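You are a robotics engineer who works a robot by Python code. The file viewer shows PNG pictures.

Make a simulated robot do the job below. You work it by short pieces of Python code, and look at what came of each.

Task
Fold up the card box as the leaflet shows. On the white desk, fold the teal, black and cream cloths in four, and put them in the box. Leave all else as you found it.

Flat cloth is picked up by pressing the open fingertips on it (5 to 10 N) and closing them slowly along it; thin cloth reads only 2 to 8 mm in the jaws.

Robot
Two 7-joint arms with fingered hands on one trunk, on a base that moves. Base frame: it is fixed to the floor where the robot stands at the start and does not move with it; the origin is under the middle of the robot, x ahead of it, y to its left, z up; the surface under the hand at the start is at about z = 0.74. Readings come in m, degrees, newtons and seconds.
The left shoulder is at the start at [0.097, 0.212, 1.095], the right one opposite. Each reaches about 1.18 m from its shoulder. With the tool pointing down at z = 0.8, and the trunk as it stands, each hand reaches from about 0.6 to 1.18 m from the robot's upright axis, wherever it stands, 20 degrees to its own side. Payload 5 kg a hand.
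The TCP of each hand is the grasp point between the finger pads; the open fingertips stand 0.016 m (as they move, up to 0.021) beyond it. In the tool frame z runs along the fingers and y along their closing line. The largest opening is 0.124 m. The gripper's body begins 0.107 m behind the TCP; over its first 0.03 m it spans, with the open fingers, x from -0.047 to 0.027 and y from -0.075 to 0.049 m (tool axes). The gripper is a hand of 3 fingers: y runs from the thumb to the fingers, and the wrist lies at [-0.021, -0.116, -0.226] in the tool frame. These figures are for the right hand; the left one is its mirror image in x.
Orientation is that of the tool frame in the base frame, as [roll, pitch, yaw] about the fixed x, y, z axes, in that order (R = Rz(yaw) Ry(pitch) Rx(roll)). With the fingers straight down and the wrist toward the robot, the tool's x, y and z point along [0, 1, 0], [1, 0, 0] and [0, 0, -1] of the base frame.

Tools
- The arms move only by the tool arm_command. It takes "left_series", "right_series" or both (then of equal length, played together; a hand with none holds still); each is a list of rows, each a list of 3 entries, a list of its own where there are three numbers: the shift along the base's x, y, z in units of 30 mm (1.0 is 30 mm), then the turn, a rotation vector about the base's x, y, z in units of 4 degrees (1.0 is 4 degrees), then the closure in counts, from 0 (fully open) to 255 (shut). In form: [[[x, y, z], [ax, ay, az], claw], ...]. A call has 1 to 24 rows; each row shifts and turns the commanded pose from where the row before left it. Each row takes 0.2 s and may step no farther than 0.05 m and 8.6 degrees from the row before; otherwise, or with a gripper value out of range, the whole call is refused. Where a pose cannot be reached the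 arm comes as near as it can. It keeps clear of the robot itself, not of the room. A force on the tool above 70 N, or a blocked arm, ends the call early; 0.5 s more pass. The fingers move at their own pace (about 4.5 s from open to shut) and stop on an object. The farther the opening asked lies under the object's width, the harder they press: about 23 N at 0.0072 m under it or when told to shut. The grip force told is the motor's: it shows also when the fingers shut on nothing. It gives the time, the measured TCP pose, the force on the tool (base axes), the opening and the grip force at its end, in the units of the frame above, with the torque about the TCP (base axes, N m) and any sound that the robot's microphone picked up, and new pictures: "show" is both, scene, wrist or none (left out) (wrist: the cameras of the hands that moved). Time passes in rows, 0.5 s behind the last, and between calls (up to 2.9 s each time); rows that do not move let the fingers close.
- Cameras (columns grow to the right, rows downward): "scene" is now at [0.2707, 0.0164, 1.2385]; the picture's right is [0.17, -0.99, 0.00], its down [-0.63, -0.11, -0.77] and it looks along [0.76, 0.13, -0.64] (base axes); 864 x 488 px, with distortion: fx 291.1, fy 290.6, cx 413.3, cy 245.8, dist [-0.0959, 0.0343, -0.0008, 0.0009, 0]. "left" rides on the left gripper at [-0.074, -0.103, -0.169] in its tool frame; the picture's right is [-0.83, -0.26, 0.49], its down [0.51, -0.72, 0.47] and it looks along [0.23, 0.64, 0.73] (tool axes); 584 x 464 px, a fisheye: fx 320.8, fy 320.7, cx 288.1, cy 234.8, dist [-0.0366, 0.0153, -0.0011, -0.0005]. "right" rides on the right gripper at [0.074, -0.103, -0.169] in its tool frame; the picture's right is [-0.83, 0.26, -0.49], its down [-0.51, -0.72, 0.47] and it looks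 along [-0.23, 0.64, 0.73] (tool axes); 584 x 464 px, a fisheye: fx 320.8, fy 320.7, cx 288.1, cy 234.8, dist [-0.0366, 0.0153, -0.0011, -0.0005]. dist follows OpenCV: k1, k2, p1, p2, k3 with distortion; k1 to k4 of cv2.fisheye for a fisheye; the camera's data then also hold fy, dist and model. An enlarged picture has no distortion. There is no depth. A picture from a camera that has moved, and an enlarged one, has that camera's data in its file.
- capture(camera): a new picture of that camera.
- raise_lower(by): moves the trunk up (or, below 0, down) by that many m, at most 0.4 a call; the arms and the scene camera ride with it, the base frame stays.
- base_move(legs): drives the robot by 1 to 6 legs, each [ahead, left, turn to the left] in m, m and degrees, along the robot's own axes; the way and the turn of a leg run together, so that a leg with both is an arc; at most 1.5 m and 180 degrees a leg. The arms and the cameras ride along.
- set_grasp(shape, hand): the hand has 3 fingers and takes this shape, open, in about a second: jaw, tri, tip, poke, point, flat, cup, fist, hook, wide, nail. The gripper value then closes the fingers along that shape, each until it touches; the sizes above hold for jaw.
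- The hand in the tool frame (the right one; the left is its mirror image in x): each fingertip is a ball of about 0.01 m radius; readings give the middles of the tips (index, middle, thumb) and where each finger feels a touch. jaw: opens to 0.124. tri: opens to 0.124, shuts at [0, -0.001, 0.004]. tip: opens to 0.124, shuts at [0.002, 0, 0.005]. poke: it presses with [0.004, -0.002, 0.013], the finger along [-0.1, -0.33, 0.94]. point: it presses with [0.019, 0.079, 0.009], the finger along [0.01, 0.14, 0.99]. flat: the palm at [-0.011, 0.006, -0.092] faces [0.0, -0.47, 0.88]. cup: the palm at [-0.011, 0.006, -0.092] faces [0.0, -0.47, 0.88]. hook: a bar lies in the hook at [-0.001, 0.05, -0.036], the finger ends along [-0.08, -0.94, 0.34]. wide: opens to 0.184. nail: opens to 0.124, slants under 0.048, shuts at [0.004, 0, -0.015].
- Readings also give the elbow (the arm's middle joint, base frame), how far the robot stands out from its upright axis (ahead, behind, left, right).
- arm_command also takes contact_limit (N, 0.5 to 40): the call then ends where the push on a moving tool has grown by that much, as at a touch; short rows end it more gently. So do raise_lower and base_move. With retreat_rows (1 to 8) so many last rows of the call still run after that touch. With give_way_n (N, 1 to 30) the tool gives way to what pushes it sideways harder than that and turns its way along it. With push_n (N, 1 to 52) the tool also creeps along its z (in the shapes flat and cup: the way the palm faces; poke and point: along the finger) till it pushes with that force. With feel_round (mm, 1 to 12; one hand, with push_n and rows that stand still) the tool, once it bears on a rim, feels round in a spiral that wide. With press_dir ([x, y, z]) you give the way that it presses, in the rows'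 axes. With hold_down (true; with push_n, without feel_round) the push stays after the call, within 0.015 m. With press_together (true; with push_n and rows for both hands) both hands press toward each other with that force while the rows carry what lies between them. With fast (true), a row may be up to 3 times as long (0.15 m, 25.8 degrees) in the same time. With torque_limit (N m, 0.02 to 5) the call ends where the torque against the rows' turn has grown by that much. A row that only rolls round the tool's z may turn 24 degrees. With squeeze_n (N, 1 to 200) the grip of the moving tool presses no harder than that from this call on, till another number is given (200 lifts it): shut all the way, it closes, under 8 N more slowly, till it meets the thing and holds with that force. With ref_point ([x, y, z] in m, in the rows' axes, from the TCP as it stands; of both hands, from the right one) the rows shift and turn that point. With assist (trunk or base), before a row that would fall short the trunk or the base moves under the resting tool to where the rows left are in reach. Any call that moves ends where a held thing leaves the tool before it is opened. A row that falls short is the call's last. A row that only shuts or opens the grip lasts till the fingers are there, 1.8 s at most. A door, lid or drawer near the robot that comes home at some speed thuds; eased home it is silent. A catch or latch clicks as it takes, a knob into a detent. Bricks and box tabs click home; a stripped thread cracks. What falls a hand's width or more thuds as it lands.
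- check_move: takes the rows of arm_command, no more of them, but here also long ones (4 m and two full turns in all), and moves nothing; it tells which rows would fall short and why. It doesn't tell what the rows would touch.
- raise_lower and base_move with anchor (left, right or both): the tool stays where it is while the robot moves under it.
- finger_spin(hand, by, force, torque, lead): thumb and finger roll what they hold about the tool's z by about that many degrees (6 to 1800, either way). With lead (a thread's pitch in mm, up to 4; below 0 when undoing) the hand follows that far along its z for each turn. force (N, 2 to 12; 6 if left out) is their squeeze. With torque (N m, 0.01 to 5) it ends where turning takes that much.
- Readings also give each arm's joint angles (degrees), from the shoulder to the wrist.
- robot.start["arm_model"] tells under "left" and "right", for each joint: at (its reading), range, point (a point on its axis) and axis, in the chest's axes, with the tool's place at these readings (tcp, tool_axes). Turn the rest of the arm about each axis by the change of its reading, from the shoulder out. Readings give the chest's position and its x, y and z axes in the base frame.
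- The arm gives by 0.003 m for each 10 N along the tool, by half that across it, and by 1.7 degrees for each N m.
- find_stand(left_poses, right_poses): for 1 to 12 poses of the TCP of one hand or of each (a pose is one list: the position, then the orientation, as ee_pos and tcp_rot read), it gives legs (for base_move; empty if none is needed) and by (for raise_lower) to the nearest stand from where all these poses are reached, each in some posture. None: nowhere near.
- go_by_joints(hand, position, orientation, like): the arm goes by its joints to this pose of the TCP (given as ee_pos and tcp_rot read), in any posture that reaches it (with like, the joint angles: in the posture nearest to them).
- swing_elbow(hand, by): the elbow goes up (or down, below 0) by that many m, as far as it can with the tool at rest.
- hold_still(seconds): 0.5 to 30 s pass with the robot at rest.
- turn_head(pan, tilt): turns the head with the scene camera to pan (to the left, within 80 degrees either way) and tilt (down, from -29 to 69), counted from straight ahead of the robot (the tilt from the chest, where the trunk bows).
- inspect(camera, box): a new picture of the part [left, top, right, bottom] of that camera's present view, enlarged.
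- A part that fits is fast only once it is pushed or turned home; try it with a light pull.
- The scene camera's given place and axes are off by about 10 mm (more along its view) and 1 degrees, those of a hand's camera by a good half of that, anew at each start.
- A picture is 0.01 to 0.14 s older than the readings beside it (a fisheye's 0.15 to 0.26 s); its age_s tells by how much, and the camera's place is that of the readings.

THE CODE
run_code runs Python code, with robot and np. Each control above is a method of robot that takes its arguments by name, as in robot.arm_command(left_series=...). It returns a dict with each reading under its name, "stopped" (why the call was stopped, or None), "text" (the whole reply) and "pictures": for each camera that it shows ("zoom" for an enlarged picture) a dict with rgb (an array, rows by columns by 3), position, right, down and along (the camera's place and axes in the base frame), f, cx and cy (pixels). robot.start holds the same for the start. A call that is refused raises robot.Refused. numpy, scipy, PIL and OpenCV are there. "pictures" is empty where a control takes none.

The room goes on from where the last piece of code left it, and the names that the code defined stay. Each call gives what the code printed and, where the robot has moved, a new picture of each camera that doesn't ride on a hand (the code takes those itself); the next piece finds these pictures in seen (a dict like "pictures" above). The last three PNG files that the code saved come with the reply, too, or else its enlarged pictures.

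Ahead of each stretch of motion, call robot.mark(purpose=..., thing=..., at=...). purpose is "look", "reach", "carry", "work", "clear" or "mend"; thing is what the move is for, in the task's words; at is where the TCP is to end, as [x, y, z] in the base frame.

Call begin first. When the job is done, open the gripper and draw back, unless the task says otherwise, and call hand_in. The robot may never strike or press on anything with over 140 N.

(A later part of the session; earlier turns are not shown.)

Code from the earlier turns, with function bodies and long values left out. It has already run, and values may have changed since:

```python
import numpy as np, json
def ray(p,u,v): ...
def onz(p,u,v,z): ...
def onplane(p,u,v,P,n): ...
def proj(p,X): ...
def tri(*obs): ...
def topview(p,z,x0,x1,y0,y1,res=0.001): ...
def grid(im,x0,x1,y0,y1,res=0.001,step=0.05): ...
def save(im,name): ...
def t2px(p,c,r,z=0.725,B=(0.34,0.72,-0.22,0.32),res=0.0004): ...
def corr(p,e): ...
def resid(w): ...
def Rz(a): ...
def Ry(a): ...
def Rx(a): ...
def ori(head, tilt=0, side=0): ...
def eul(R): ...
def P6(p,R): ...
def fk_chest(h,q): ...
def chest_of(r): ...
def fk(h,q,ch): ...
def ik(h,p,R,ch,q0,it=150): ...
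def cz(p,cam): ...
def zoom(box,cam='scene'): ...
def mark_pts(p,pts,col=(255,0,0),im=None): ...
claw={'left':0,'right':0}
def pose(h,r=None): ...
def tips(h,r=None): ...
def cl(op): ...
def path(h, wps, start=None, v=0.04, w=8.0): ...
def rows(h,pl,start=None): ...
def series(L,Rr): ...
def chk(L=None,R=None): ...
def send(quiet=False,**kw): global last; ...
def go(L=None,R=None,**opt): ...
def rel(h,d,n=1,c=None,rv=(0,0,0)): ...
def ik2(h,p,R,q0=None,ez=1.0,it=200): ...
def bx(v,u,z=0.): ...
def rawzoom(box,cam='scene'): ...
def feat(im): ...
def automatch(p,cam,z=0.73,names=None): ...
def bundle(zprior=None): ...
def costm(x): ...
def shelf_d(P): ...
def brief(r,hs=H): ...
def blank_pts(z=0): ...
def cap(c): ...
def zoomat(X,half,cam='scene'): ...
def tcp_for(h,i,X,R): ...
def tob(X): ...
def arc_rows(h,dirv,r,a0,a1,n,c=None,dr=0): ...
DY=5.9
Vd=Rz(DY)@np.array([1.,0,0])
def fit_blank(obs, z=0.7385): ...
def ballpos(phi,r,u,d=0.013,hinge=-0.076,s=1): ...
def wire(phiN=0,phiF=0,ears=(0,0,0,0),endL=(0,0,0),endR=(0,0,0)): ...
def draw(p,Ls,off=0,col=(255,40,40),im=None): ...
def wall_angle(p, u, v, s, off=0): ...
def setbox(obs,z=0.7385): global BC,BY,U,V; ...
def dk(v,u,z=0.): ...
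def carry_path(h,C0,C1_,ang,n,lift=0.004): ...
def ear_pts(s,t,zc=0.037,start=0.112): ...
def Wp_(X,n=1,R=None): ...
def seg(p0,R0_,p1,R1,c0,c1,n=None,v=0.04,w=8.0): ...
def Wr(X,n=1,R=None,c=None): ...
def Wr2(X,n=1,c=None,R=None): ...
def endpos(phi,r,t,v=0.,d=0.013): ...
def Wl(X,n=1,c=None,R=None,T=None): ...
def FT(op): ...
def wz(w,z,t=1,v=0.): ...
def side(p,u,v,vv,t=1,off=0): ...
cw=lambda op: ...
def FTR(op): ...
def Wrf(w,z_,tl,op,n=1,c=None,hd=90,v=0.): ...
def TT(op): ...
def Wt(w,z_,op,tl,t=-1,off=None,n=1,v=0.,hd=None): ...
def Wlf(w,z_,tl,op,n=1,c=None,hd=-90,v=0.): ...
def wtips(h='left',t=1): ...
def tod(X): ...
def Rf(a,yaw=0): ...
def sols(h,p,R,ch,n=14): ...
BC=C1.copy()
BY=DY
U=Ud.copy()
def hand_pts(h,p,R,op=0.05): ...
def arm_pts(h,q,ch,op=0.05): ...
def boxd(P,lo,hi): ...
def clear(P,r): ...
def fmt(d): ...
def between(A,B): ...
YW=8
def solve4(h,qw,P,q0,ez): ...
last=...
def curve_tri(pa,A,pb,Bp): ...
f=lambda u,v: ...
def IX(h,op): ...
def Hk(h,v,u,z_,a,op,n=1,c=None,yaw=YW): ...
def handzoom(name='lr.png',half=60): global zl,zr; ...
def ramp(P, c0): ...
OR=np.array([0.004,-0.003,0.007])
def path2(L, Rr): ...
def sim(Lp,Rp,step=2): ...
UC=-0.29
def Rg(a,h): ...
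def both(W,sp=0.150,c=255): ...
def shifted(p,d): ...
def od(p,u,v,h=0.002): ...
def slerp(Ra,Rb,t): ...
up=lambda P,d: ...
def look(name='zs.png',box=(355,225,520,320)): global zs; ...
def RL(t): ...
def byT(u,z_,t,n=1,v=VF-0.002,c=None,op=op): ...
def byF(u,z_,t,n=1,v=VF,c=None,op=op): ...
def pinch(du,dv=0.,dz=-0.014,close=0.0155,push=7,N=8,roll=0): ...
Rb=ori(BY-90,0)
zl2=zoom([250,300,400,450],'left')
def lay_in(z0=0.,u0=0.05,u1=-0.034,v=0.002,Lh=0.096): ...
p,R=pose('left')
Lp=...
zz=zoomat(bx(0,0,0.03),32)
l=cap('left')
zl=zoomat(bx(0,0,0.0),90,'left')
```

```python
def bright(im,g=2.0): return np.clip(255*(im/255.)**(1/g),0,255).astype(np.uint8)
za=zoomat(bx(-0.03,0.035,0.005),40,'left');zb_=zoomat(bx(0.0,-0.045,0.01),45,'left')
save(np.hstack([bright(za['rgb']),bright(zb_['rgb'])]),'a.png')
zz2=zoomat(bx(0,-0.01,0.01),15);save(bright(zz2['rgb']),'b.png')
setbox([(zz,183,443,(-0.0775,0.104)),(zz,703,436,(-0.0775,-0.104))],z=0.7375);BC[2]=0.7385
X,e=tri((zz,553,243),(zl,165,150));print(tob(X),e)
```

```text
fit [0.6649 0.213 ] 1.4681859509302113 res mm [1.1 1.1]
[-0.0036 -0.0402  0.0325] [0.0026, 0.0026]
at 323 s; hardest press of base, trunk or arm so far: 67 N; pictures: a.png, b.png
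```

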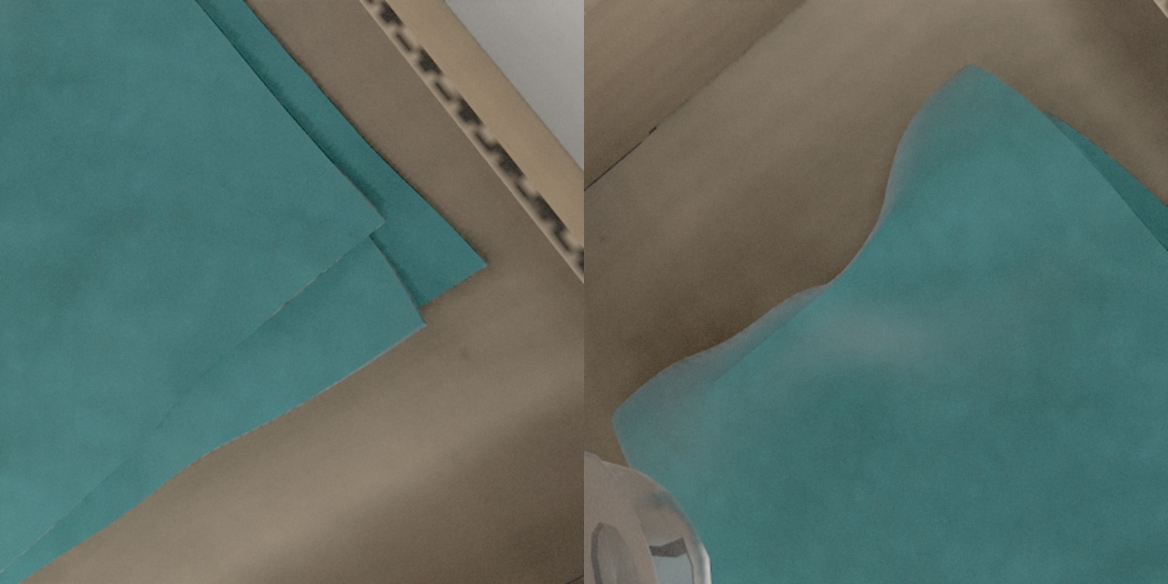

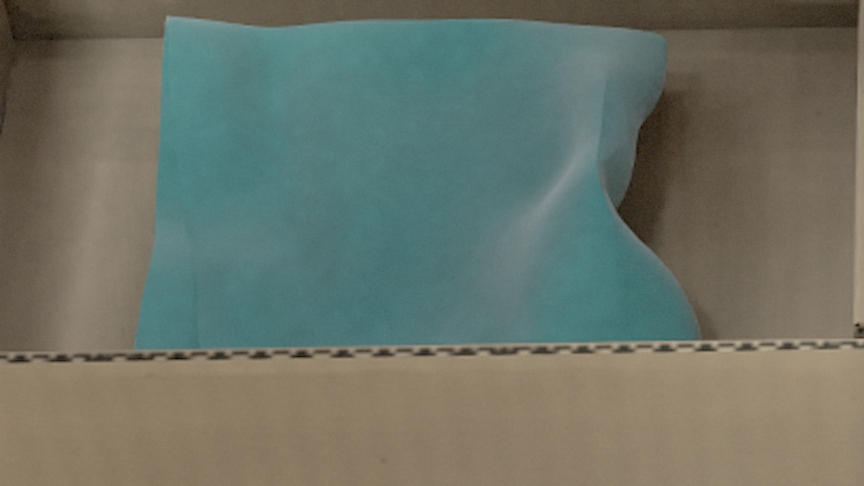

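```python
def byFb(v,u,z_,t,n=1,op=0.046,c=None): R=ori(BY-90,t);return (bx(v,u,z_)-R@FT(op),R,c,n)
Lp=path('left',[byFb(-0.002,-0.022,0.075,-6,3),byFb(-0.002,-0.026,0.045,-6,2),byFb(-0.002,-0.036,0.028,-6,2),byFb(-0.002,-0.046,0.0165,-6,2),byFb(-0.002,-0.047,0.0155,-6,1),byFb(-0.002,-0.045,0.05,-6,2),byFb(-0.005,-0.04,0.10,-6,2)])
robot.mark(purpose='work',thing='teal cloth: pat flat in the box',at=list(Lp[-5][0]))
r=go(Lp,None)
zz=zoomat(bx(0,0,0.03),32);save(bright(zz['rgb'],1.5),'b.png')
zl=zoomat(bx(0,0,0.0),110,'left');save(bright(zl['rgb'],1.5),'a.png')
```

```text
t 326.6 stopped: None
left [0.6566, 0.2057, 0.8462] [-173.8, -0.1, 1.5] F [-0.2, -0.2, 0.1] op 0.0462 g 0.1 elb [0.2921, 0.5041, 1.162] q [105.3, 31.4, -90.4, 63.9, 111.9, -64.3, -64.1]
at 327 s; hardest press of base, trunk or arm so far: 67 N; pictures: scene, b.png, a.png
```

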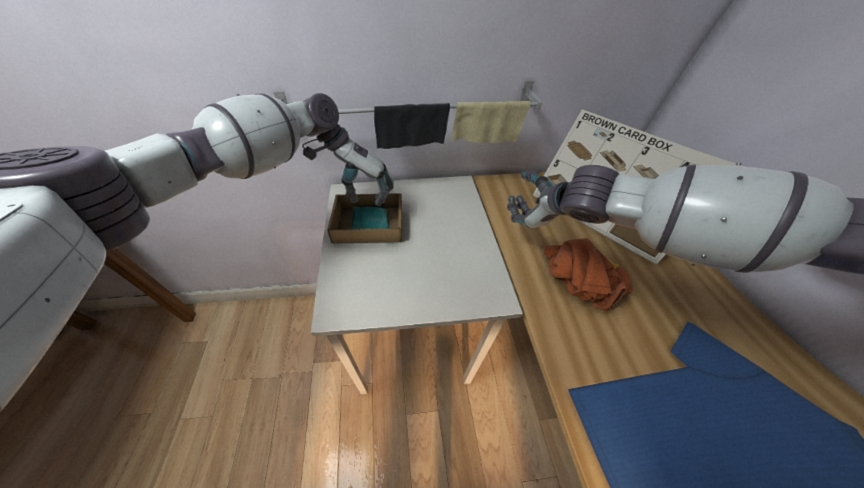

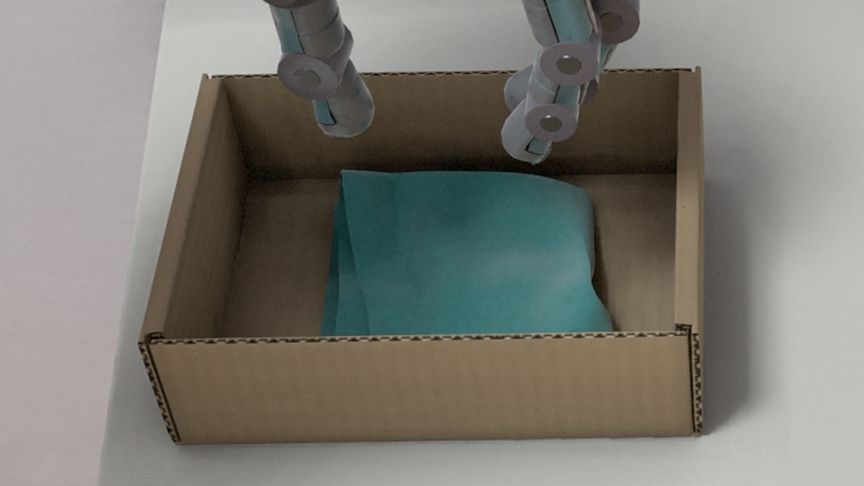

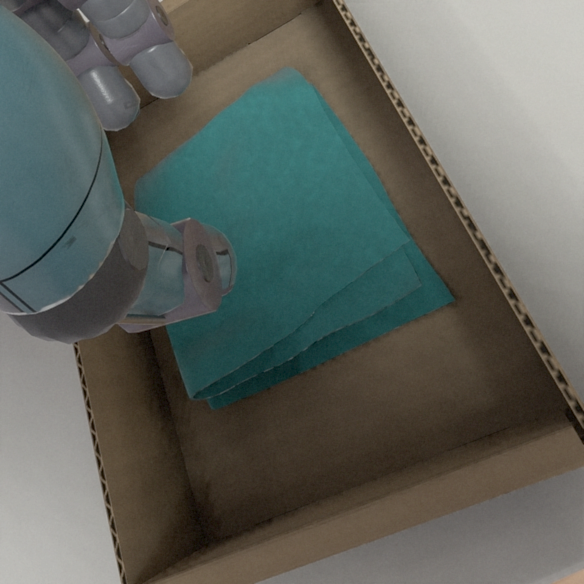

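```python
def ob(p,u,v,h=0.004): return tob(onz(p,u,v,BC[2]+h))[:2].round(4)
print('L4',ob(zl,412,240,0.008),'L3',ob(zl,422,283,0.006),'L2',ob(zl,453,300,0.003),'far top',ob(zl,192,398,0.014),'far bottom',ob(zl,212,408,0.005),'spine near',ob(zl,293,69,0.008),'spine far',ob(zl,135,178,0.012))
za=zoomat(bx(-0.03,0.02,0.005),55,'left');save(bright(za['rgb']),'a.png')
zz2=zoomat(bx(0,-0.01,0.01),15);save(bright(zz2['rgb']),'b.png')
```

```text
L4 [-0.0582  0.0295] L3 [-0.0537  0.0448] L2 [-0.061   0.0542] far top [0.0514 0.05  ] far bottom [0.0482 0.0554] spine near [-0.0457 -0.0631] spine far [ 0.0494 -0.0506]
at 327 s; hardest press of base, trunk or arm so far: 67 N; pictures: a.png, b.png
```

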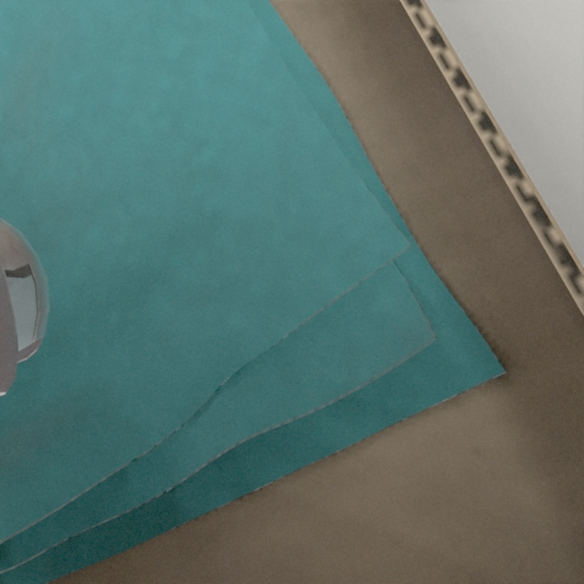

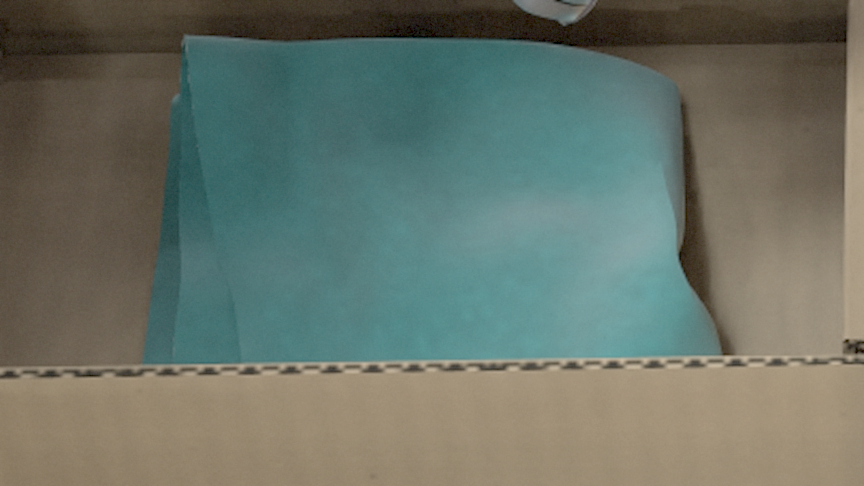

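```python
setbox([(zz,178,443,(-0.0775,0.104)),(zz,700,436,(-0.0775,-0.104))],z=0.7375);BC[2]=0.7385
pl,Rl=pose('left');RgL=Rf(36,-YW)
Lp=path('left',[(dk(0.325,-0.155,0.16),slerp(Rl,RgL,0.3),cl(0.048)),(dk(0.345,-0.185,0.19),slerp(Rl,RgL,0.7),cl(0.048)),(dk(0.40,-0.200,0.195),RgL,cl(0.048))])
Rp=path('right',[(dk(0.27,-0.53,0.185)+OR,Rg(0,'right'),cl(0.049),len(Lp)//2),(dk(0.40,-0.365,0.200)+OR,Rf(36,YW),cl(0.049),len(Lp)-len(Lp)//2)])
sim(Lp,Rp);chk(Lp,Rp)
```

```text
fit [0.6653 0.2118] 1.4684540014212613 res mm [0.6 0.6]
{'l_desk': 0.094, 'l_box': 0.032, 'l_rail': 0.044, 'r_desk': 0.106, 'r_box': 0.111, 'r_rail': 0.039, 'r_orange': 0.076, 'r_shelf': 0.117} between 0.096 margin 16 {'left': [112.0, 22.0, -129.0, 89.0, -19.0, -73.0, -47.0], 'right': [78.0, 34.0, -75.0, 88.0, -41.0, -39.0, -77.0]}
19 rows: every row is in reach
left fingertips at the last pose, as now bent (base frame): [[0.747, 0.162, 0.907], [0.746, 0.138, 0.907], [0.706, 0.155, 0.961]]
right fingertips at the last pose, as now bent (base frame): [[0.769, -0.015, 0.918], [0.763, 0.009, 0.918], [0.725, -0.017, 0.974]]
at 327 s; hardest press of base, trunk or arm so far: 67 N; pictures: scene
```

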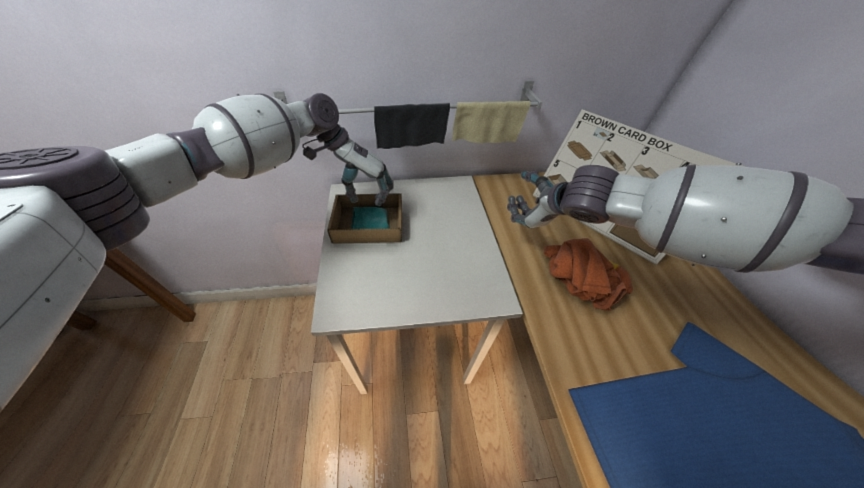

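```python
ZB=zoom([360,95,465,155]);ZC=zoom([440,92,545,152])
RA=zoomat(dk(0.49,-0.39,0.2),50,'right');RC=zoomat(dk(0.49,-0.61,0.2),50,'right')
robot.mark(purpose='reach',thing='black cloth',at=list(Rp[-1][0]))
r=go(Lp,Rp)
zl=zoomat(dk(0.485,-0.205,0.21),75,'left');zr=zoomat(dk(0.485,-0.37,0.215),75,'right')
save(np.hstack([bright(zl['rgb'],1.5),bright(zr['rgb'],1.5)]),'lr.png');save(bright(ZB['rgb'],1.5),'zt.png');save(np.hstack([bright(RA['rgb'],1.5),RC['rgb']]),'ra.png')
```

```text
t 331.4 stopped: None
left [0.7241, 0.1556, 0.9308] [-54.3, 0.3, -91.8] F [-0.8, -2.1, 0.5] op 0.0462 g 0.0 elb [0.3151, 0.4559, 1.1641] q [108.7, 24.4, -124.0, 88.6, -21.1, -71.2, -51.2]
right [0.7431, -0.0121, 0.9431] [-54.5, -0.2, -75.9] F [0.1, -0.1, -0.4] op 0.0502 g 0.1 elb [0.209, -0.3779, 1.0002] q [79.4, 34.3, -77.1, 87.9, -40.1, -39.3, -76.3]
at 331 s; hardest press of base, trunk or arm so far: 67 N; pictures: scene, lr.png, zt.png, ra.png
```

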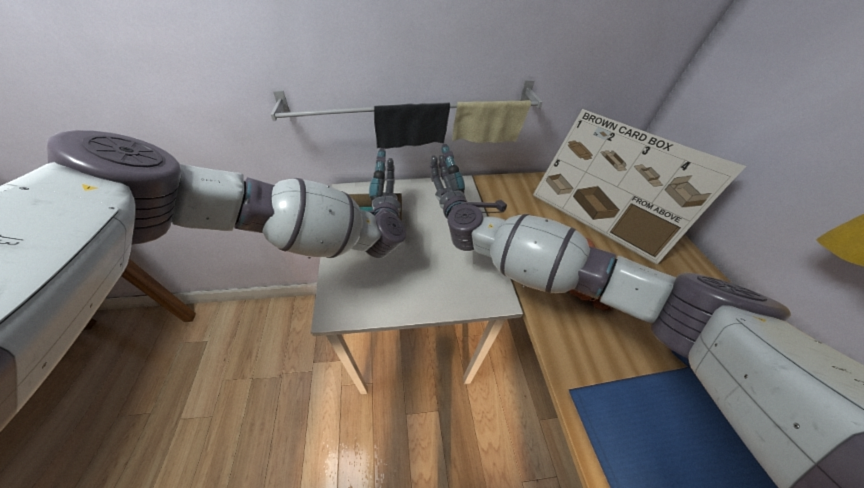

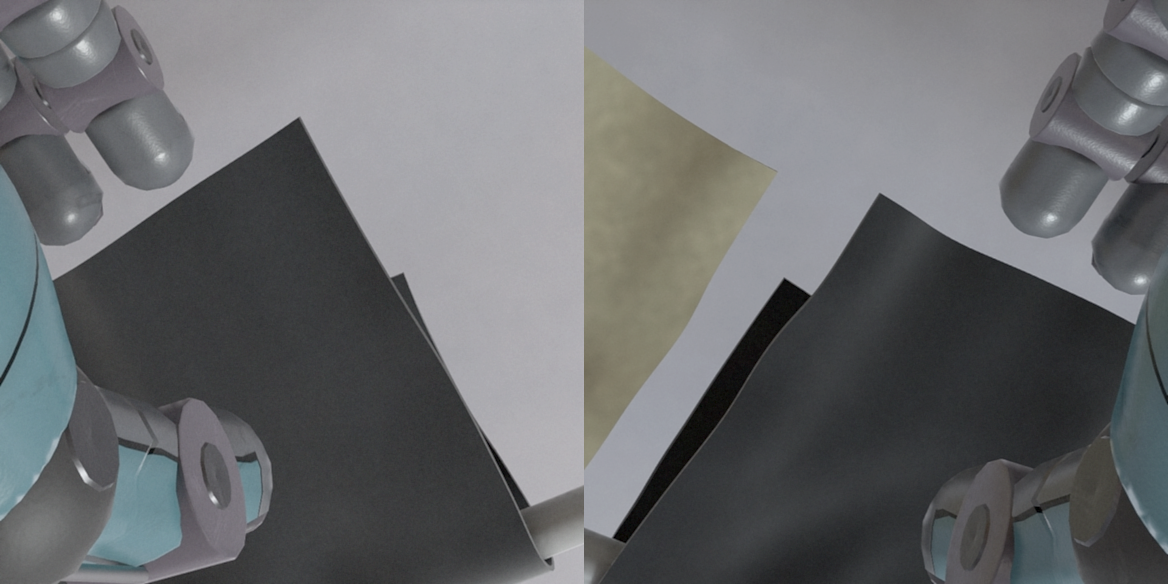

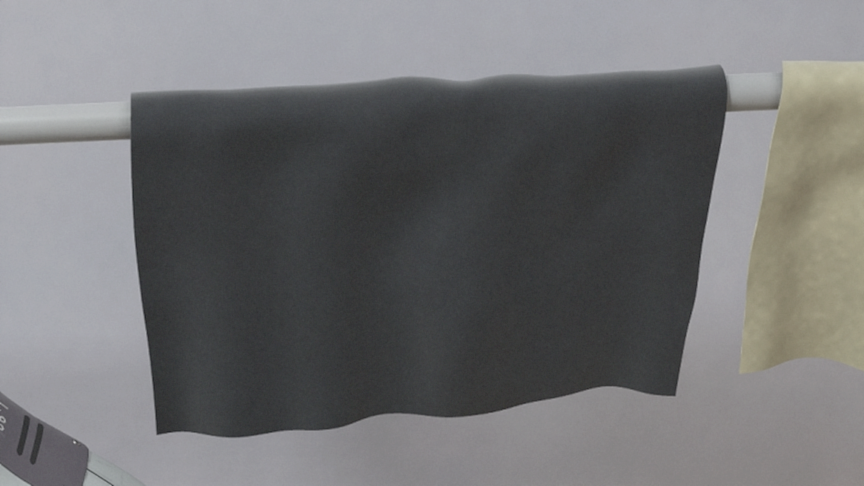

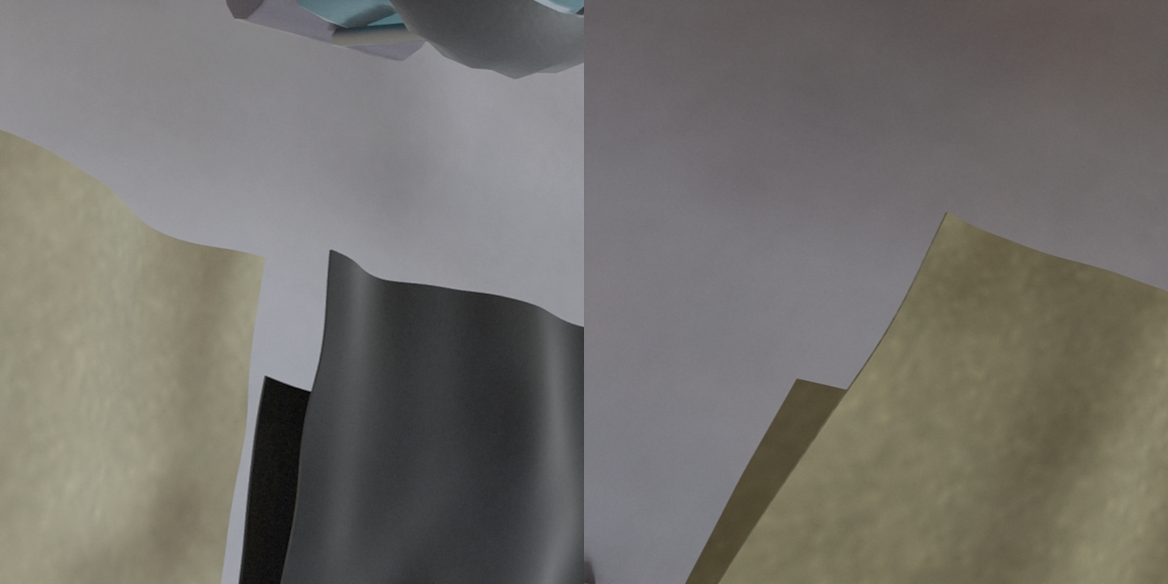

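```python
for n,o in(('FL',((ZB,157,434),(zl,300,118))),('FR scene',((ZB,676,395),(shifted(zr,OR),296,193))),('FR own',((RA,331,250),(zr,296,193))),('BR own',((RA,265,376),(zr,200,279))),('cream L own',((RA,264,257),(zr,194,170)))):
    X,e=tri(*o);print(n,tod(X).round(4),e)
curve_tri(ZB,[(190,432),(235,437),(280,433)],zl,[(300,118),(200,185),(100,252),(53,280)])
curve_tri(ZB,[(640,393),(605,386),(565,394)],shifted(zr,OR),[(296,193),(335,220),(375,242),(460,281),(550,323)])
for vv in (0.48,0.49,0.50): print('R',vv,[tod(onplane(zr,u,v,dk(vv,0),Vd)).round(4)[1:] for u,v in((296,193),(375,242),(460,281))])
for vv in (0.48,0.49): print('L',vv,[tod(onplane(zl,u,v,dk(vv,0),Vd)).round(4)[1:] for u,v in((300,118),(240,158),(403,273))])
```

```text
FL [ 0.4927 -0.1816  0.1782] [0.0006, 0.0006]
FR scene [ 0.4789 -0.3823  0.1917] [0.0005, 0.0005]
FR own [ 0.4762 -0.3871  0.1984] [0.0002, 0.0002]
BR own [ 0.5008 -0.3895  0.2298] [0.0002, 0.0002]
cream L own [ 0.4777 -0.4106  0.2056] [0.0002, 0.0002]
   (190, 432) [264. 142.] [ 0.4928 -0.194   0.1786] [0.0, 0.0]
   (235, 437) [207. 180.] [ 0.4862 -0.2111  0.1797] [0.0003, 0.0003]
   (280, 433) [150. 218.] [ 0.4836 -0.2292  0.1814] [0.0004, 0.0004]
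   (640, 393) [335. 220.] [ 0.4812 -0.3689  0.1923] [0.0001, 0.0001]
   (605, 386) [366. 237.] [ 0.4881 -0.3564  0.1921] [0.0001, 0.0001]
   (565, 394) [424. 264.] [ 0.4853 -0.3401  0.1909] [0.0003, 0.0003]
R 0.48 [array([-0.3861,  0.1983]), array([-0.3619,  0.1989]), array([-0.3361,  0.1966])]
R 0.49 [array([-0.3829,  0.1984]), array([-0.3579,  0.1991]), array([-0.3311,  0.1967])]
R 0.5 [array([-0.3798,  0.1986]), array([-0.3538,  0.1993]), array([-0.3261,  0.1968])]
L 0.48 [array([-0.1782,  0.1781]), array([-0.1974,  0.1792]), array([-0.1755,  0.2231])]
L 0.49 [array([-0.1813,  0.178 ]), array([-0.2011,  0.1791]), array([-0.1785,  0.2247])]
at 331 s; hardest press of base, trunk or arm so far: 67 N; pictures: none, as the robot has not moved
```

```python
def hook(h,vh,u,zh):
    op=last[h+'_opening'];c=claw[h]
    W1=[Hk(h,vh-0.03,u,zh-0.019,38,op,2,c=c),Hk(h,vh+0.020,u,zh-0.018,40,op,3,c=c),Hk(h,vh+0.019,u,zh+0.000,40,op,2,c=c),Hk(h,vh+0.004,u,zh+0.004,40,op,2,c=c)]
    W2=[Hk(h,vh-0.006,u,zh+0.009,40,0.031,3),Hk(h,vh-0.011,u,zh+0.0105,40,0.016,3),Hk(h,vh-0.012,u,zh+0.0115,40,0.002,3,c=255),Hk(h,vh-0.012,u,zh+0.0115,40,0.002,3,c=255)]
    return ramp(path(h,W1+W2),c)
Lp=hook('left',0.490,-0.200,0.179);Rp=hook('right',0.486,-0.368,0.1988)
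sim(Lp,Rp);print(len(Lp),len(Rp))
robot.mark(purpose='reach',thing='black cloth',at=list(Rp[-1][0]))
r=go(Lp,Rp,squeeze_n=15)
zl=zoomat(pose('left')[0],60,'left');zr=zoomat(pose('right')[0],60,'right')
save(np.hstack([bright(zl['rgb'],1.5),bright(zr['rgb'],1.5)]),'lr.png')
zs=zoom([360,98,470,173]);save(bright(zs['rgb'],1.5),'zs.png')
print(tod(pose('left')[0]),tod(pose('right')[0]-OR))
```

```text
{'l_desk': 0.074, 'l_box': 0.012, 'l_rail': -0.011, 'l_wall': 0.064, 'r_desk': 0.095, 'r_box': 0.098, 'r_rail': -0.011, 'r_orange': 0.079, 'r_wall': 0.069} between 0.082 margin 25 {'left': [98.0, 24.0, -107.0, 74.0, -33.0, -61.0, -56.0], 'right': [79.0, 27.0, -73.0, 75.0, -51.0, -34.0, -68.0]}
21 21
t 336.6 stopped: None
left [0.7878, 0.1548, 0.9319] [-50.0, -0.2, -92.1] F [-0.8, -2.6, 0.3] op 0.0 g 15.0 elb [0.323, 0.42, 1.1451] q [106.1, 19.8, -122.7, 74.5, -25.6, -65.5, -45.9]
right [0.8008, 0.001, 0.9518] [-49.6, 0.3, -76.2] F [0.0, 0.5, 0.1] op 0.0 g 15.2 elb [0.2329, -0.3252, 0.9899] q [79.7, 27.1, -73.8, 74.7, -52.4, -34.6, -66.2]
   left_mean force : [-0.91, -2.29, 0.16]
   right_mean force : [0.04, 0.14, -0.06]
[ 0.465  -0.2071  0.1954] [ 0.4584 -0.358   0.2083]
at 337 s; hardest press of base, trunk or arm so far: 67 N; pictures: scene, lr.png, zs.png
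```

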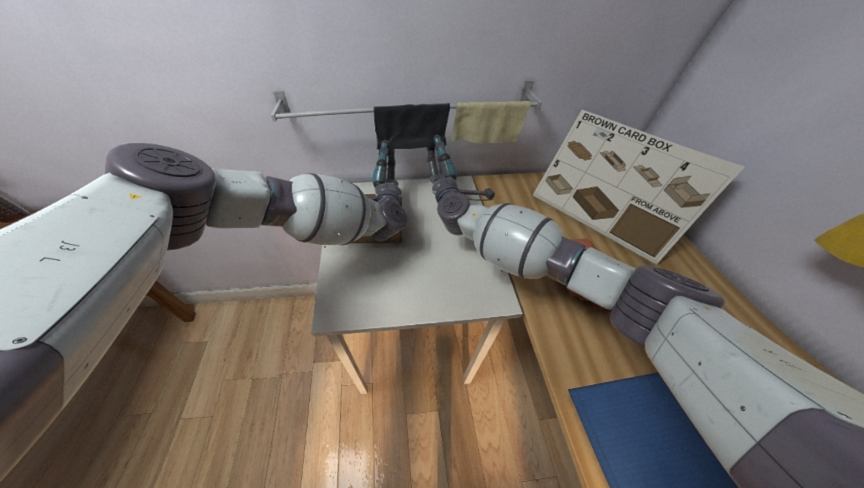

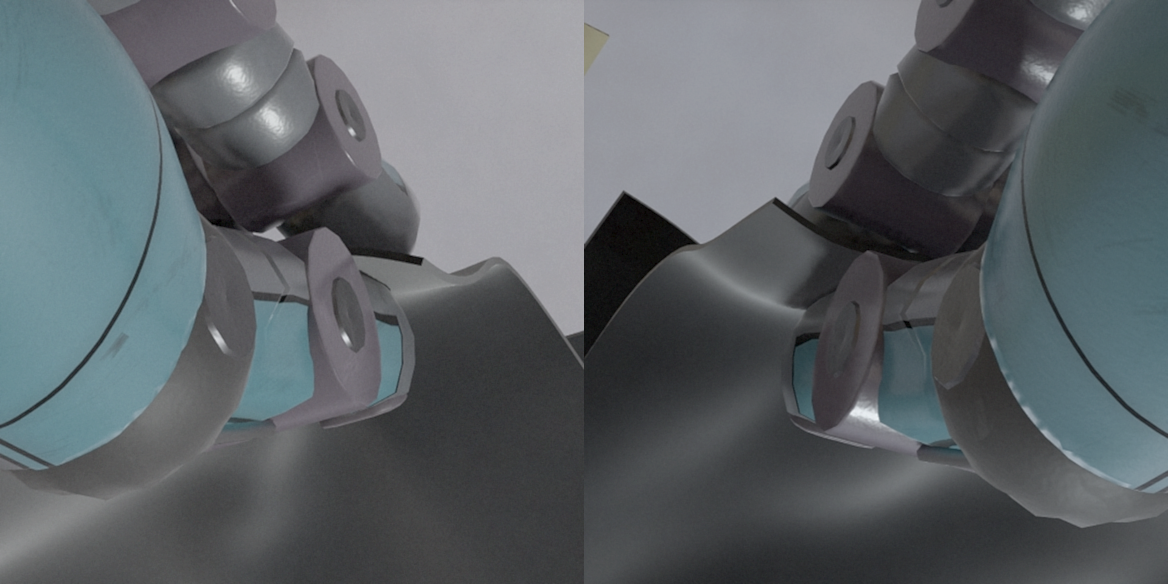

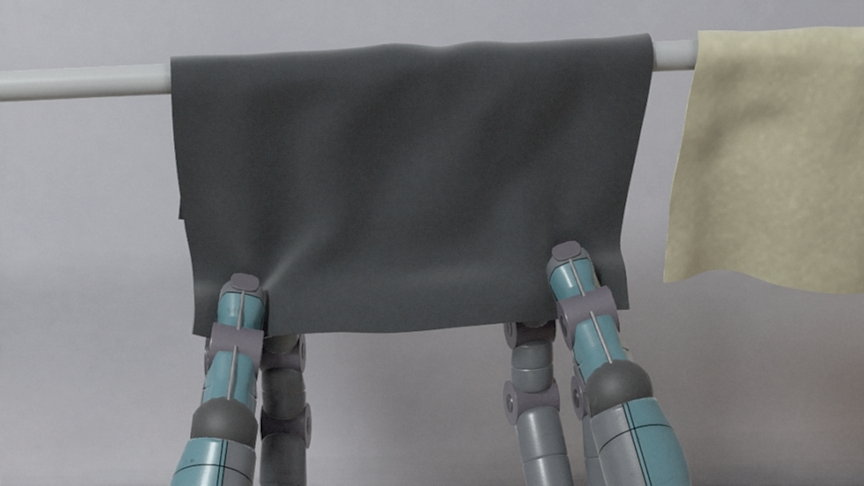

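```python
SP=0.152;uc=-0.283
Lp,Rp=path2(*both([(uc,0.43,0.26,25,3),(uc,0.385,0.345,3,4),(uc,0.32,0.415,-18,4),(uc,0.25,0.39,-26,3),(UC,0.155,0.31,-34,4),(UC,0.085,0.25,-39,3),(UC,0.07,0.225,-40,2)],sp=SP))
sim(Lp,Rp)
robot.mark(purpose='carry',thing='black cloth',at=list(Rp[-1][0]))
r=go(Lp,Rp)
zs=zoom([370,215,520,300]);save(bright(zs['rgb'],1.4),'zs.png')
zl=zoom([250,200,370,320],'left');zr=zoom([190,200,310,320],'right');save(bright(np.hstack([zl['rgb'],zr['rgb']]),1.4),'lr.png')
```

```text
{'l_desk': 0.118, 'l_box': 0.056, 'l_rail': 0.004, 'l_wall': 0.111, 'r_box': 0.117, 'r_rail': 0.004, 'r_orange': 0.106, 'r_wall': 0.111} between 0.081 margin 14 {'left': [124.0, 37.0, -105.0, 129.0, 73.0, -72.0, -79.0], 'right': [112.0, 52.0, -91.0, 130.0, 75.0, -77.0, -107.0]}
t 341.6 stopped: None
left [0.3956, 0.1067, 0.9613] [-129.6, -7.8, -85.3] F [-0.1, -1.9, 0.0] op 0.0 g 15.2 elb [0.276, 0.5149, 1.3709] q [136.2, 32.4, -118.2, 129.3, 76.1, -61.2, -74.9]
right [0.4157, -0.0469, 0.9685] [-129.9, 8.1, -82.6] F [-0.4, 0.5, -0.2] op 0.0 g 14.5 elb [0.193, -0.4949, 1.223] q [112.6, 52.5, -91.7, 130.4, 75.0, -76.1, -106.9]
at 342 s; hardest press of base, trunk or arm so far: 67 N; pictures: scene, zs.png, lr.png
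```

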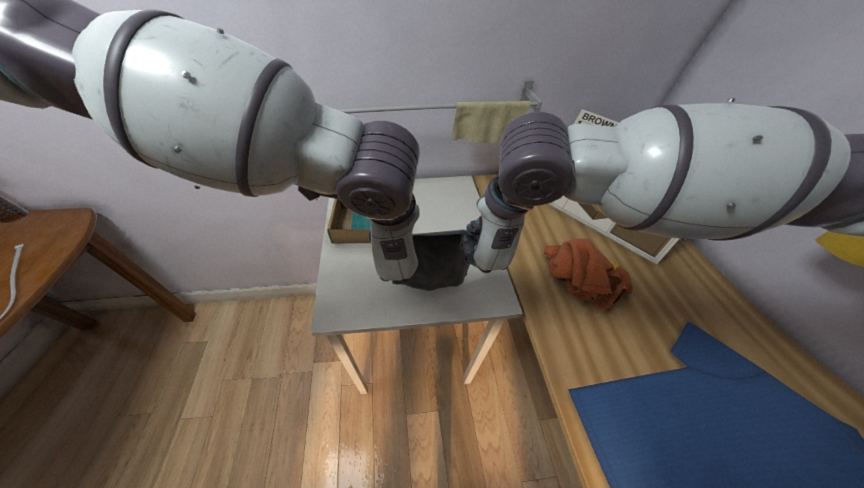

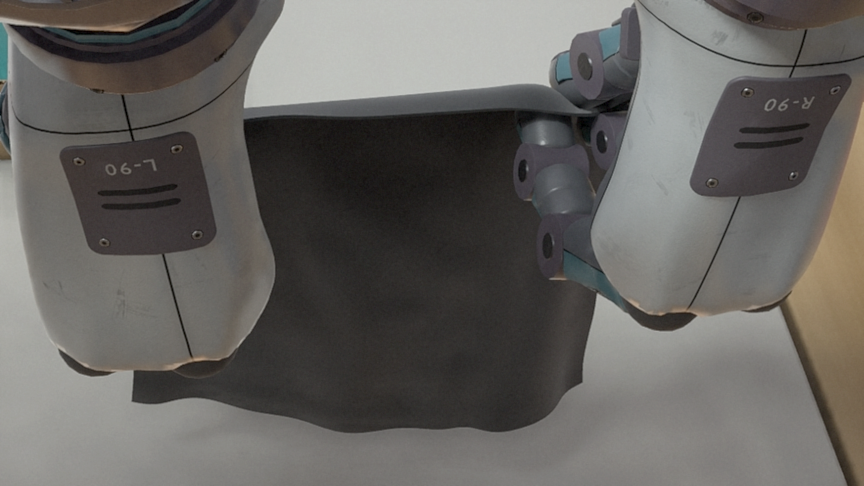

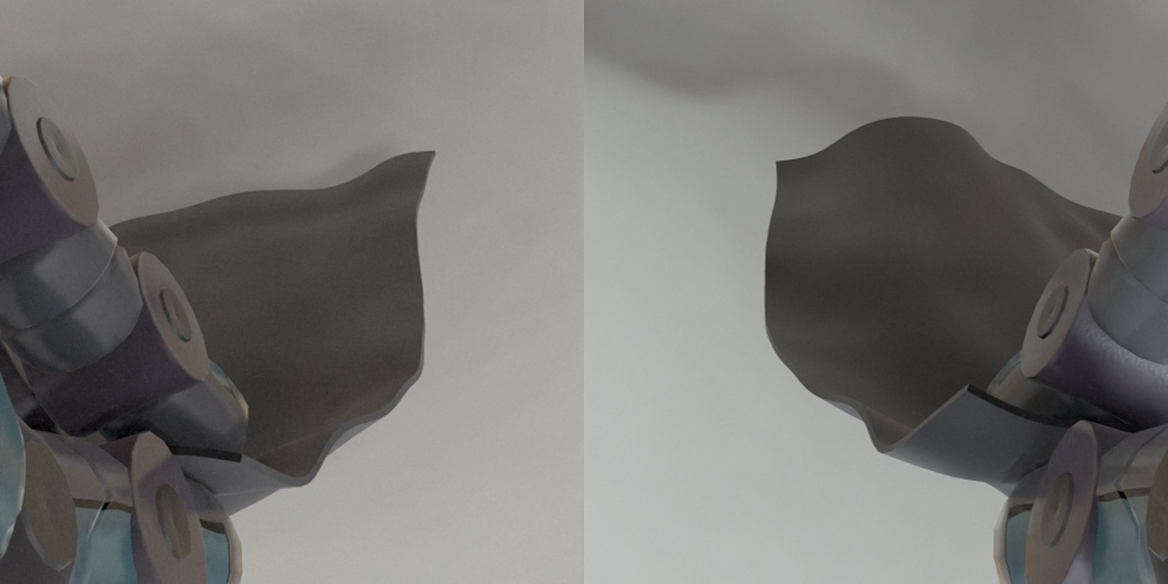

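```python
for n,o in(('L',((zs,132,402),(zl,435,151))),('R',((zs,582,381),(shifted(zr,OR),192,161)))):
    X,e=tri(*o);print(n,tod(X).round(4),e)
Lp,Rp=path2(*both([(UC,0.076,0.198,-40,2),(UC,0.106,0.170,-40,2),(UC,0.140,0.136,-40,2),(UC,0.169,0.103,-40,2),(UC,0.180,0.088,-40,2)],sp=SP))
robot.mark(purpose='work',thing='black cloth: lay it on the desk',at=list(Rp[-1][0]))
r=go(Lp,Rp)
zs=zoom([355,215,520,310]);save(bright(zs['rgb'],1.4),'zs.png')
zl=zoom([200,130,400,330],'left');zr=zoom([180,130,380,330],'right');save(bright(np.hstack([zl['rgb'],zr['rgb']]),1.4),'lr.png')
```

```text
L [ 0.1002 -0.1985  0.0206] [0.0028, 0.0028]
R [ 0.0957 -0.3949  0.0386] [0.0133, 0.0133]
t 344.5 stopped: None
left [0.5054, 0.1184, 0.8252] [-130.3, -7.7, -85.9] F [0.1, -1.6, 0.2] op 0.0 g 14.9 elb [0.3061, 0.4909, 1.2828] q [123.8, 29.0, -123.1, 109.8, 70.8, -52.1, -86.5]
right [0.5242, -0.0365, 0.831] [-130.1, 7.6, -82.7] F [-0.4, 0.3, 0.0] op 0.0 g 14.8 elb [0.232, -0.4439, 1.16] q [103.5, 44.0, -96.3, 109.7, 67.6, -66.2, -116.3]
at 344 s; hardest press of base, trunk or arm so far: 67 N; pictures: scene, zs.png, lr.png
```

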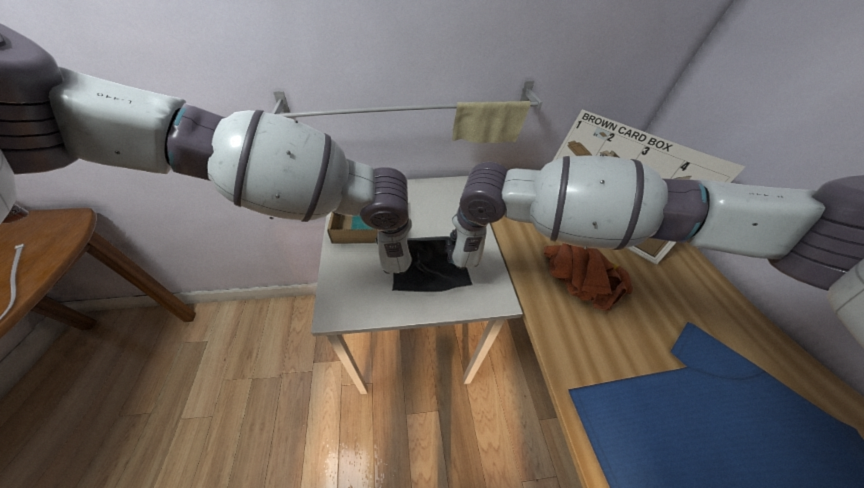

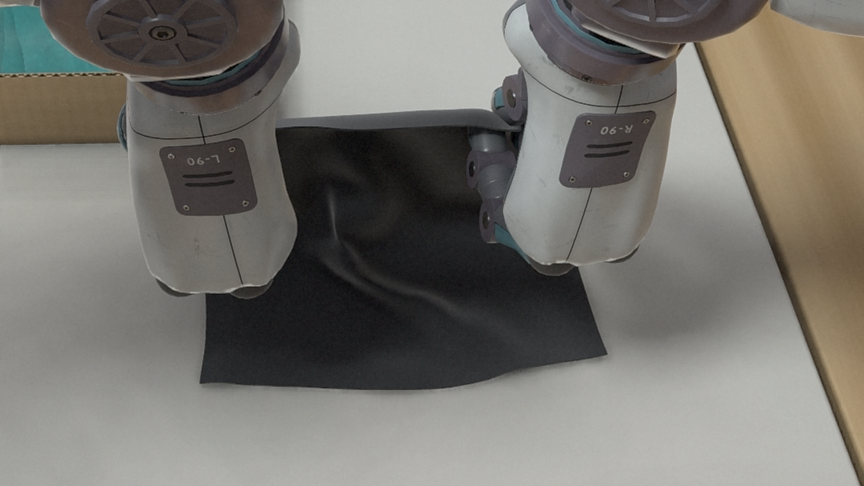

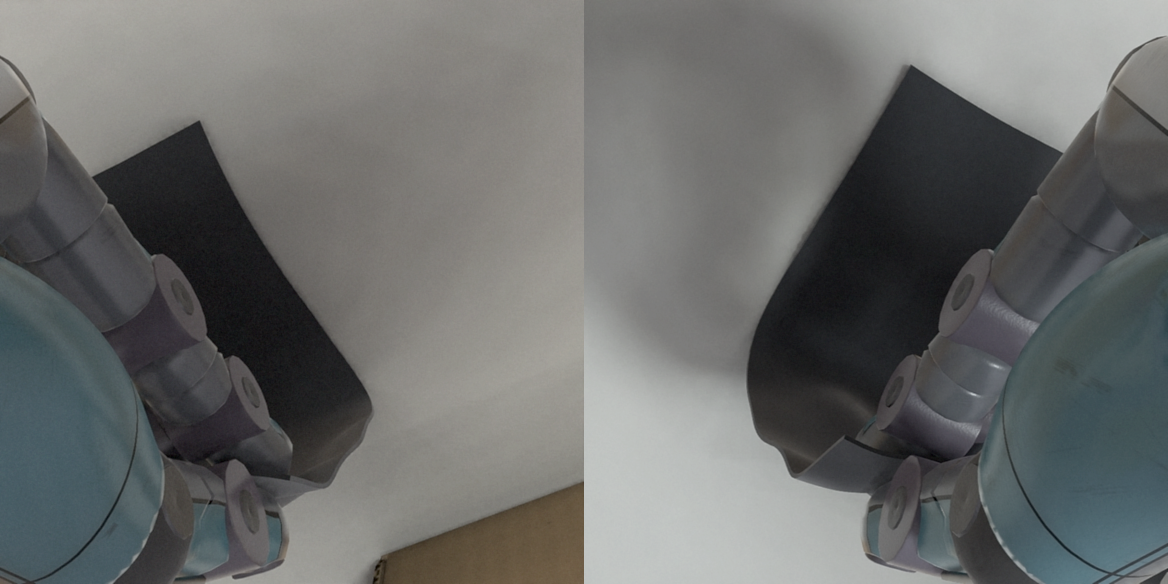

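```python
print('scene',od(zs,200,383),od(zs,607,353),od(zs,410,390))
cL=od(zl,199,121);cR=od(zr,327,65,0.009);print('left',cL,'side',od(zl,330,335),'right',cR,'side',od(zr,200,280,0.009))
print(tod(pose('left')[0]).round(4),tod(pose('right')[0]).round(4))
print('held corners',tod(onz(zl,289,476,pose('left')[0][2]+0.008)).round(4),tod(onz(zr,261,436,pose('right')[0][2]+0.008)).round(4))
```

```text
scene [ 0.1001 -0.1988] [ 0.0981 -0.412 ] [ 0.0857 -0.306 ]
left [ 0.0984 -0.1923] side [ 0.1806 -0.1959] right [ 0.1002 -0.408 ] side [ 0.1782 -0.4032]
[ 0.1803 -0.2143  0.0887] [ 0.1831 -0.3703  0.0945]
held corners [ 0.184  -0.1928  0.0967] [ 0.1826 -0.3942  0.1025]
at 344 s; hardest press of base, trunk or arm so far: 67 N; pictures: none, as the robot has not moved
```

```python
U2=UC-0.006
Lp,Rp=path2(*both([(U2,0.164,0.080,-42,2),(U2,0.143,0.063,-44,2),(U2,0.128,0.045,-46,2),(U2,0.118,0.029,-48,2)],sp=0.157))
robot.mark(purpose='work',thing='black cloth: first fold',at=list(Rp[-1][0]))
r=go(Lp,Rp)
zs=zoom([355,225,520,320]);save(bright(zs['rgb'],1.4),'zs.png')
zl=zoom([220,200,400,380],'left');zr=zoom([180,200,360,380],'right');save(bright(np.hstack([zl['rgb'],zr['rgb']]),1.4),'lr.png')
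```

```text
t 346.5 stopped: None
left [0.4424, 0.1071, 0.7656] [-137.4, -8.1, -84.4] F [0.2, -3.7, 0.4] op 0.0 g 15.2 elb [0.3118, 0.4808, 1.2509] q [119.9, 27.6, -125.0, 111.4, 72.0, -50.1, -83.8]
right [0.464, -0.0503, 0.7731] [-137.6, 8.1, -83.7] F [-0.6, 2.5, 0.0] op 0.0 g 15.0 elb [0.2169, -0.4561, 1.14] q [100.3, 45.7, -98.9, 111.7, 70.1, -65.9, -116.2]
at 346 s; hardest press of base, trunk or arm so far: 67 N; pictures: scene, zs.png, lr.png
```

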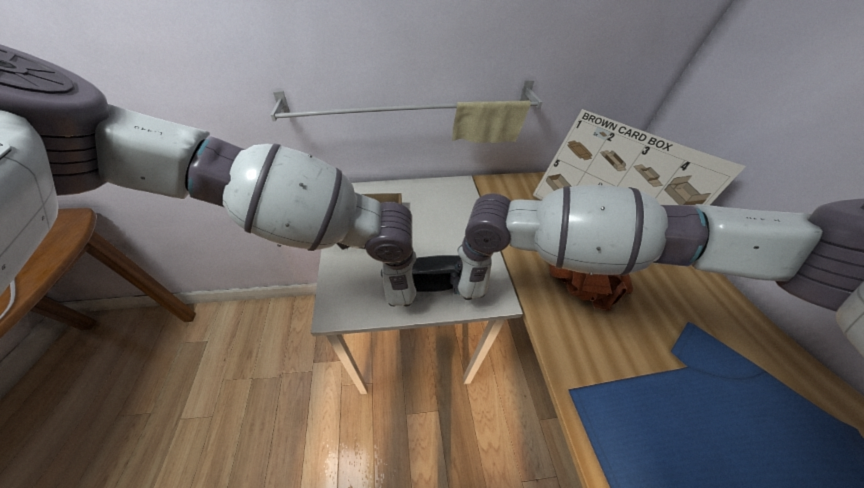

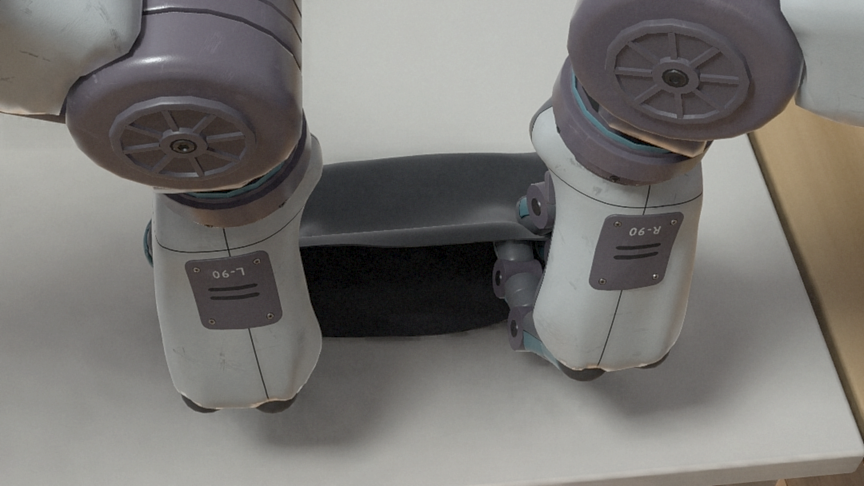

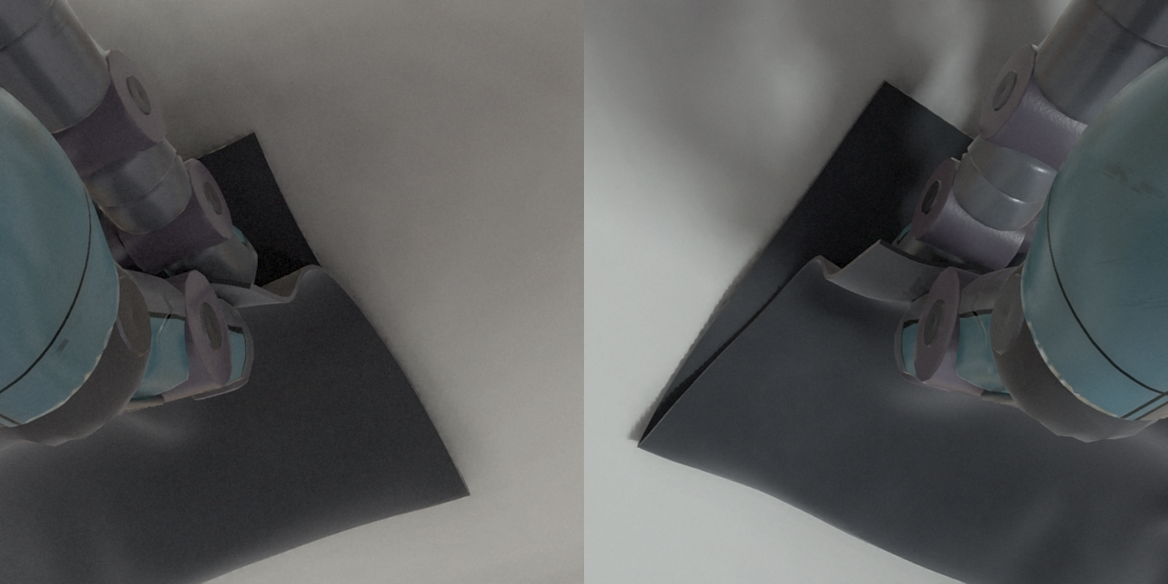

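```python
print('left: bottom corner',od(zl,255,133),'fold',od(zl,469,495,0.005))
print('right: bottom corner',od(zr,301,81,0.009),'fold',od(zr,54,446,0.012))
print('scene: hem',od(zs,400,336),'fold',od(zs,400,158,0.008),od(zs,470,153,0.008),'held hem',od(zs,400,246,0.04))
print(tod(pose('left')[0]).round(4),tod(pose('right')[0]).round(4))
```

```text
left: bottom corner [ 0.095  -0.1912] fold [ 0.1985 -0.1916]
right: bottom corner [ 0.0932 -0.4088] fold [ 0.199  -0.4129]
scene: hem [ 0.0871 -0.3012] fold [ 0.198  -0.3162] [ 0.1978 -0.3558] held hem [ 0.1168 -0.3034]
[ 0.1165 -0.219   0.0291] [ 0.1218 -0.3778  0.0366]
at 346 s; hardest press of base, trunk or arm so far: 67 N; pictures: none, as the robot has not moved
```

```python
def release1(U2,v,sp,rpark):
    c1=cl(0.016)
    L2,R2=both([(U2,v,0.033,-48,3,c1)],sp=sp+0.002)
    L3,R3=both([(U2,v-0.025,0.032,-48,3,c1),(U2,v-0.051,0.039,-48,2,cl(0.03)),(U2,v-0.058,0.076,-48,2,cl(0.036))],sp=sp+0.016)
    Lp,Rp=path2(L2+L3,R2+R3)
    La=path('left',[(dk(0.10,-0.19,0.13),slerp(Rg(-48,'left'),RL(0),0.6),cl(0.034),8)],start=Lp[-1][:2])
    Ra=path('right',rpark,start=Rp[-1][:2])
    return Lp+La,Rp+Ra
Lp,Rp=release1(U2,0.117,0.157,[(dk(0.13,-0.47,0.14)+OR,Rg(-32,'right'),cl(0.05),4),(dk(0.28,-0.56,0.19)+OR,Rg(-5,'right'),cl(0.05),4)])
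sim(Lp,Rp)
robot.mark(purpose='clear',thing='black cloth',at=list(Lp[-1][0]))
r=go(Lp,Rp)
zs=zoom([355,225,520,320]);save(bright(zs['rgb'],1.5),'zs.png')
zl=zoom([250,230,370,350],'left');save(bright(zl['rgb'],1.5),'a.png')
```

```text
{'l_desk': 0.003, 'r_desk': 0.011, 'r_orange': 0.079, 'r_shelf': 0.111} between 0.087 margin 21 {'left': [112.0, 43.0, -101.0, 112.0, 93.0, -56.0, -56.0], 'right': [99.0, 63.0, -90.0, 109.0, 40.0, -40.0, -121.0]}
t 351.1 stopped: None
left [0.4236, 0.1367, 0.8661] [-165.6, -11.3, -28.7] F [0.4, -0.2, 0.0] op 0.0349 g 0.0 elb [0.253, 0.5791, 1.263] q [121.5, 41.6, -112.8, 112.1, 98.9, -47.9, -57.3]
right [0.645, -0.218, 0.9324] [-95.0, 5.8, -78.5] F [-0.2, -0.4, -0.1] op 0.0496 g 0.0 elb [0.1179, -0.5459, 1.1759] q [101.3, 62.5, -92.6, 108.4, 40.5, -39.2, -120.1]
at 351 s; hardest press of base, trunk or arm so far: 67 N; pictures: scene, zs.png, a.png
```

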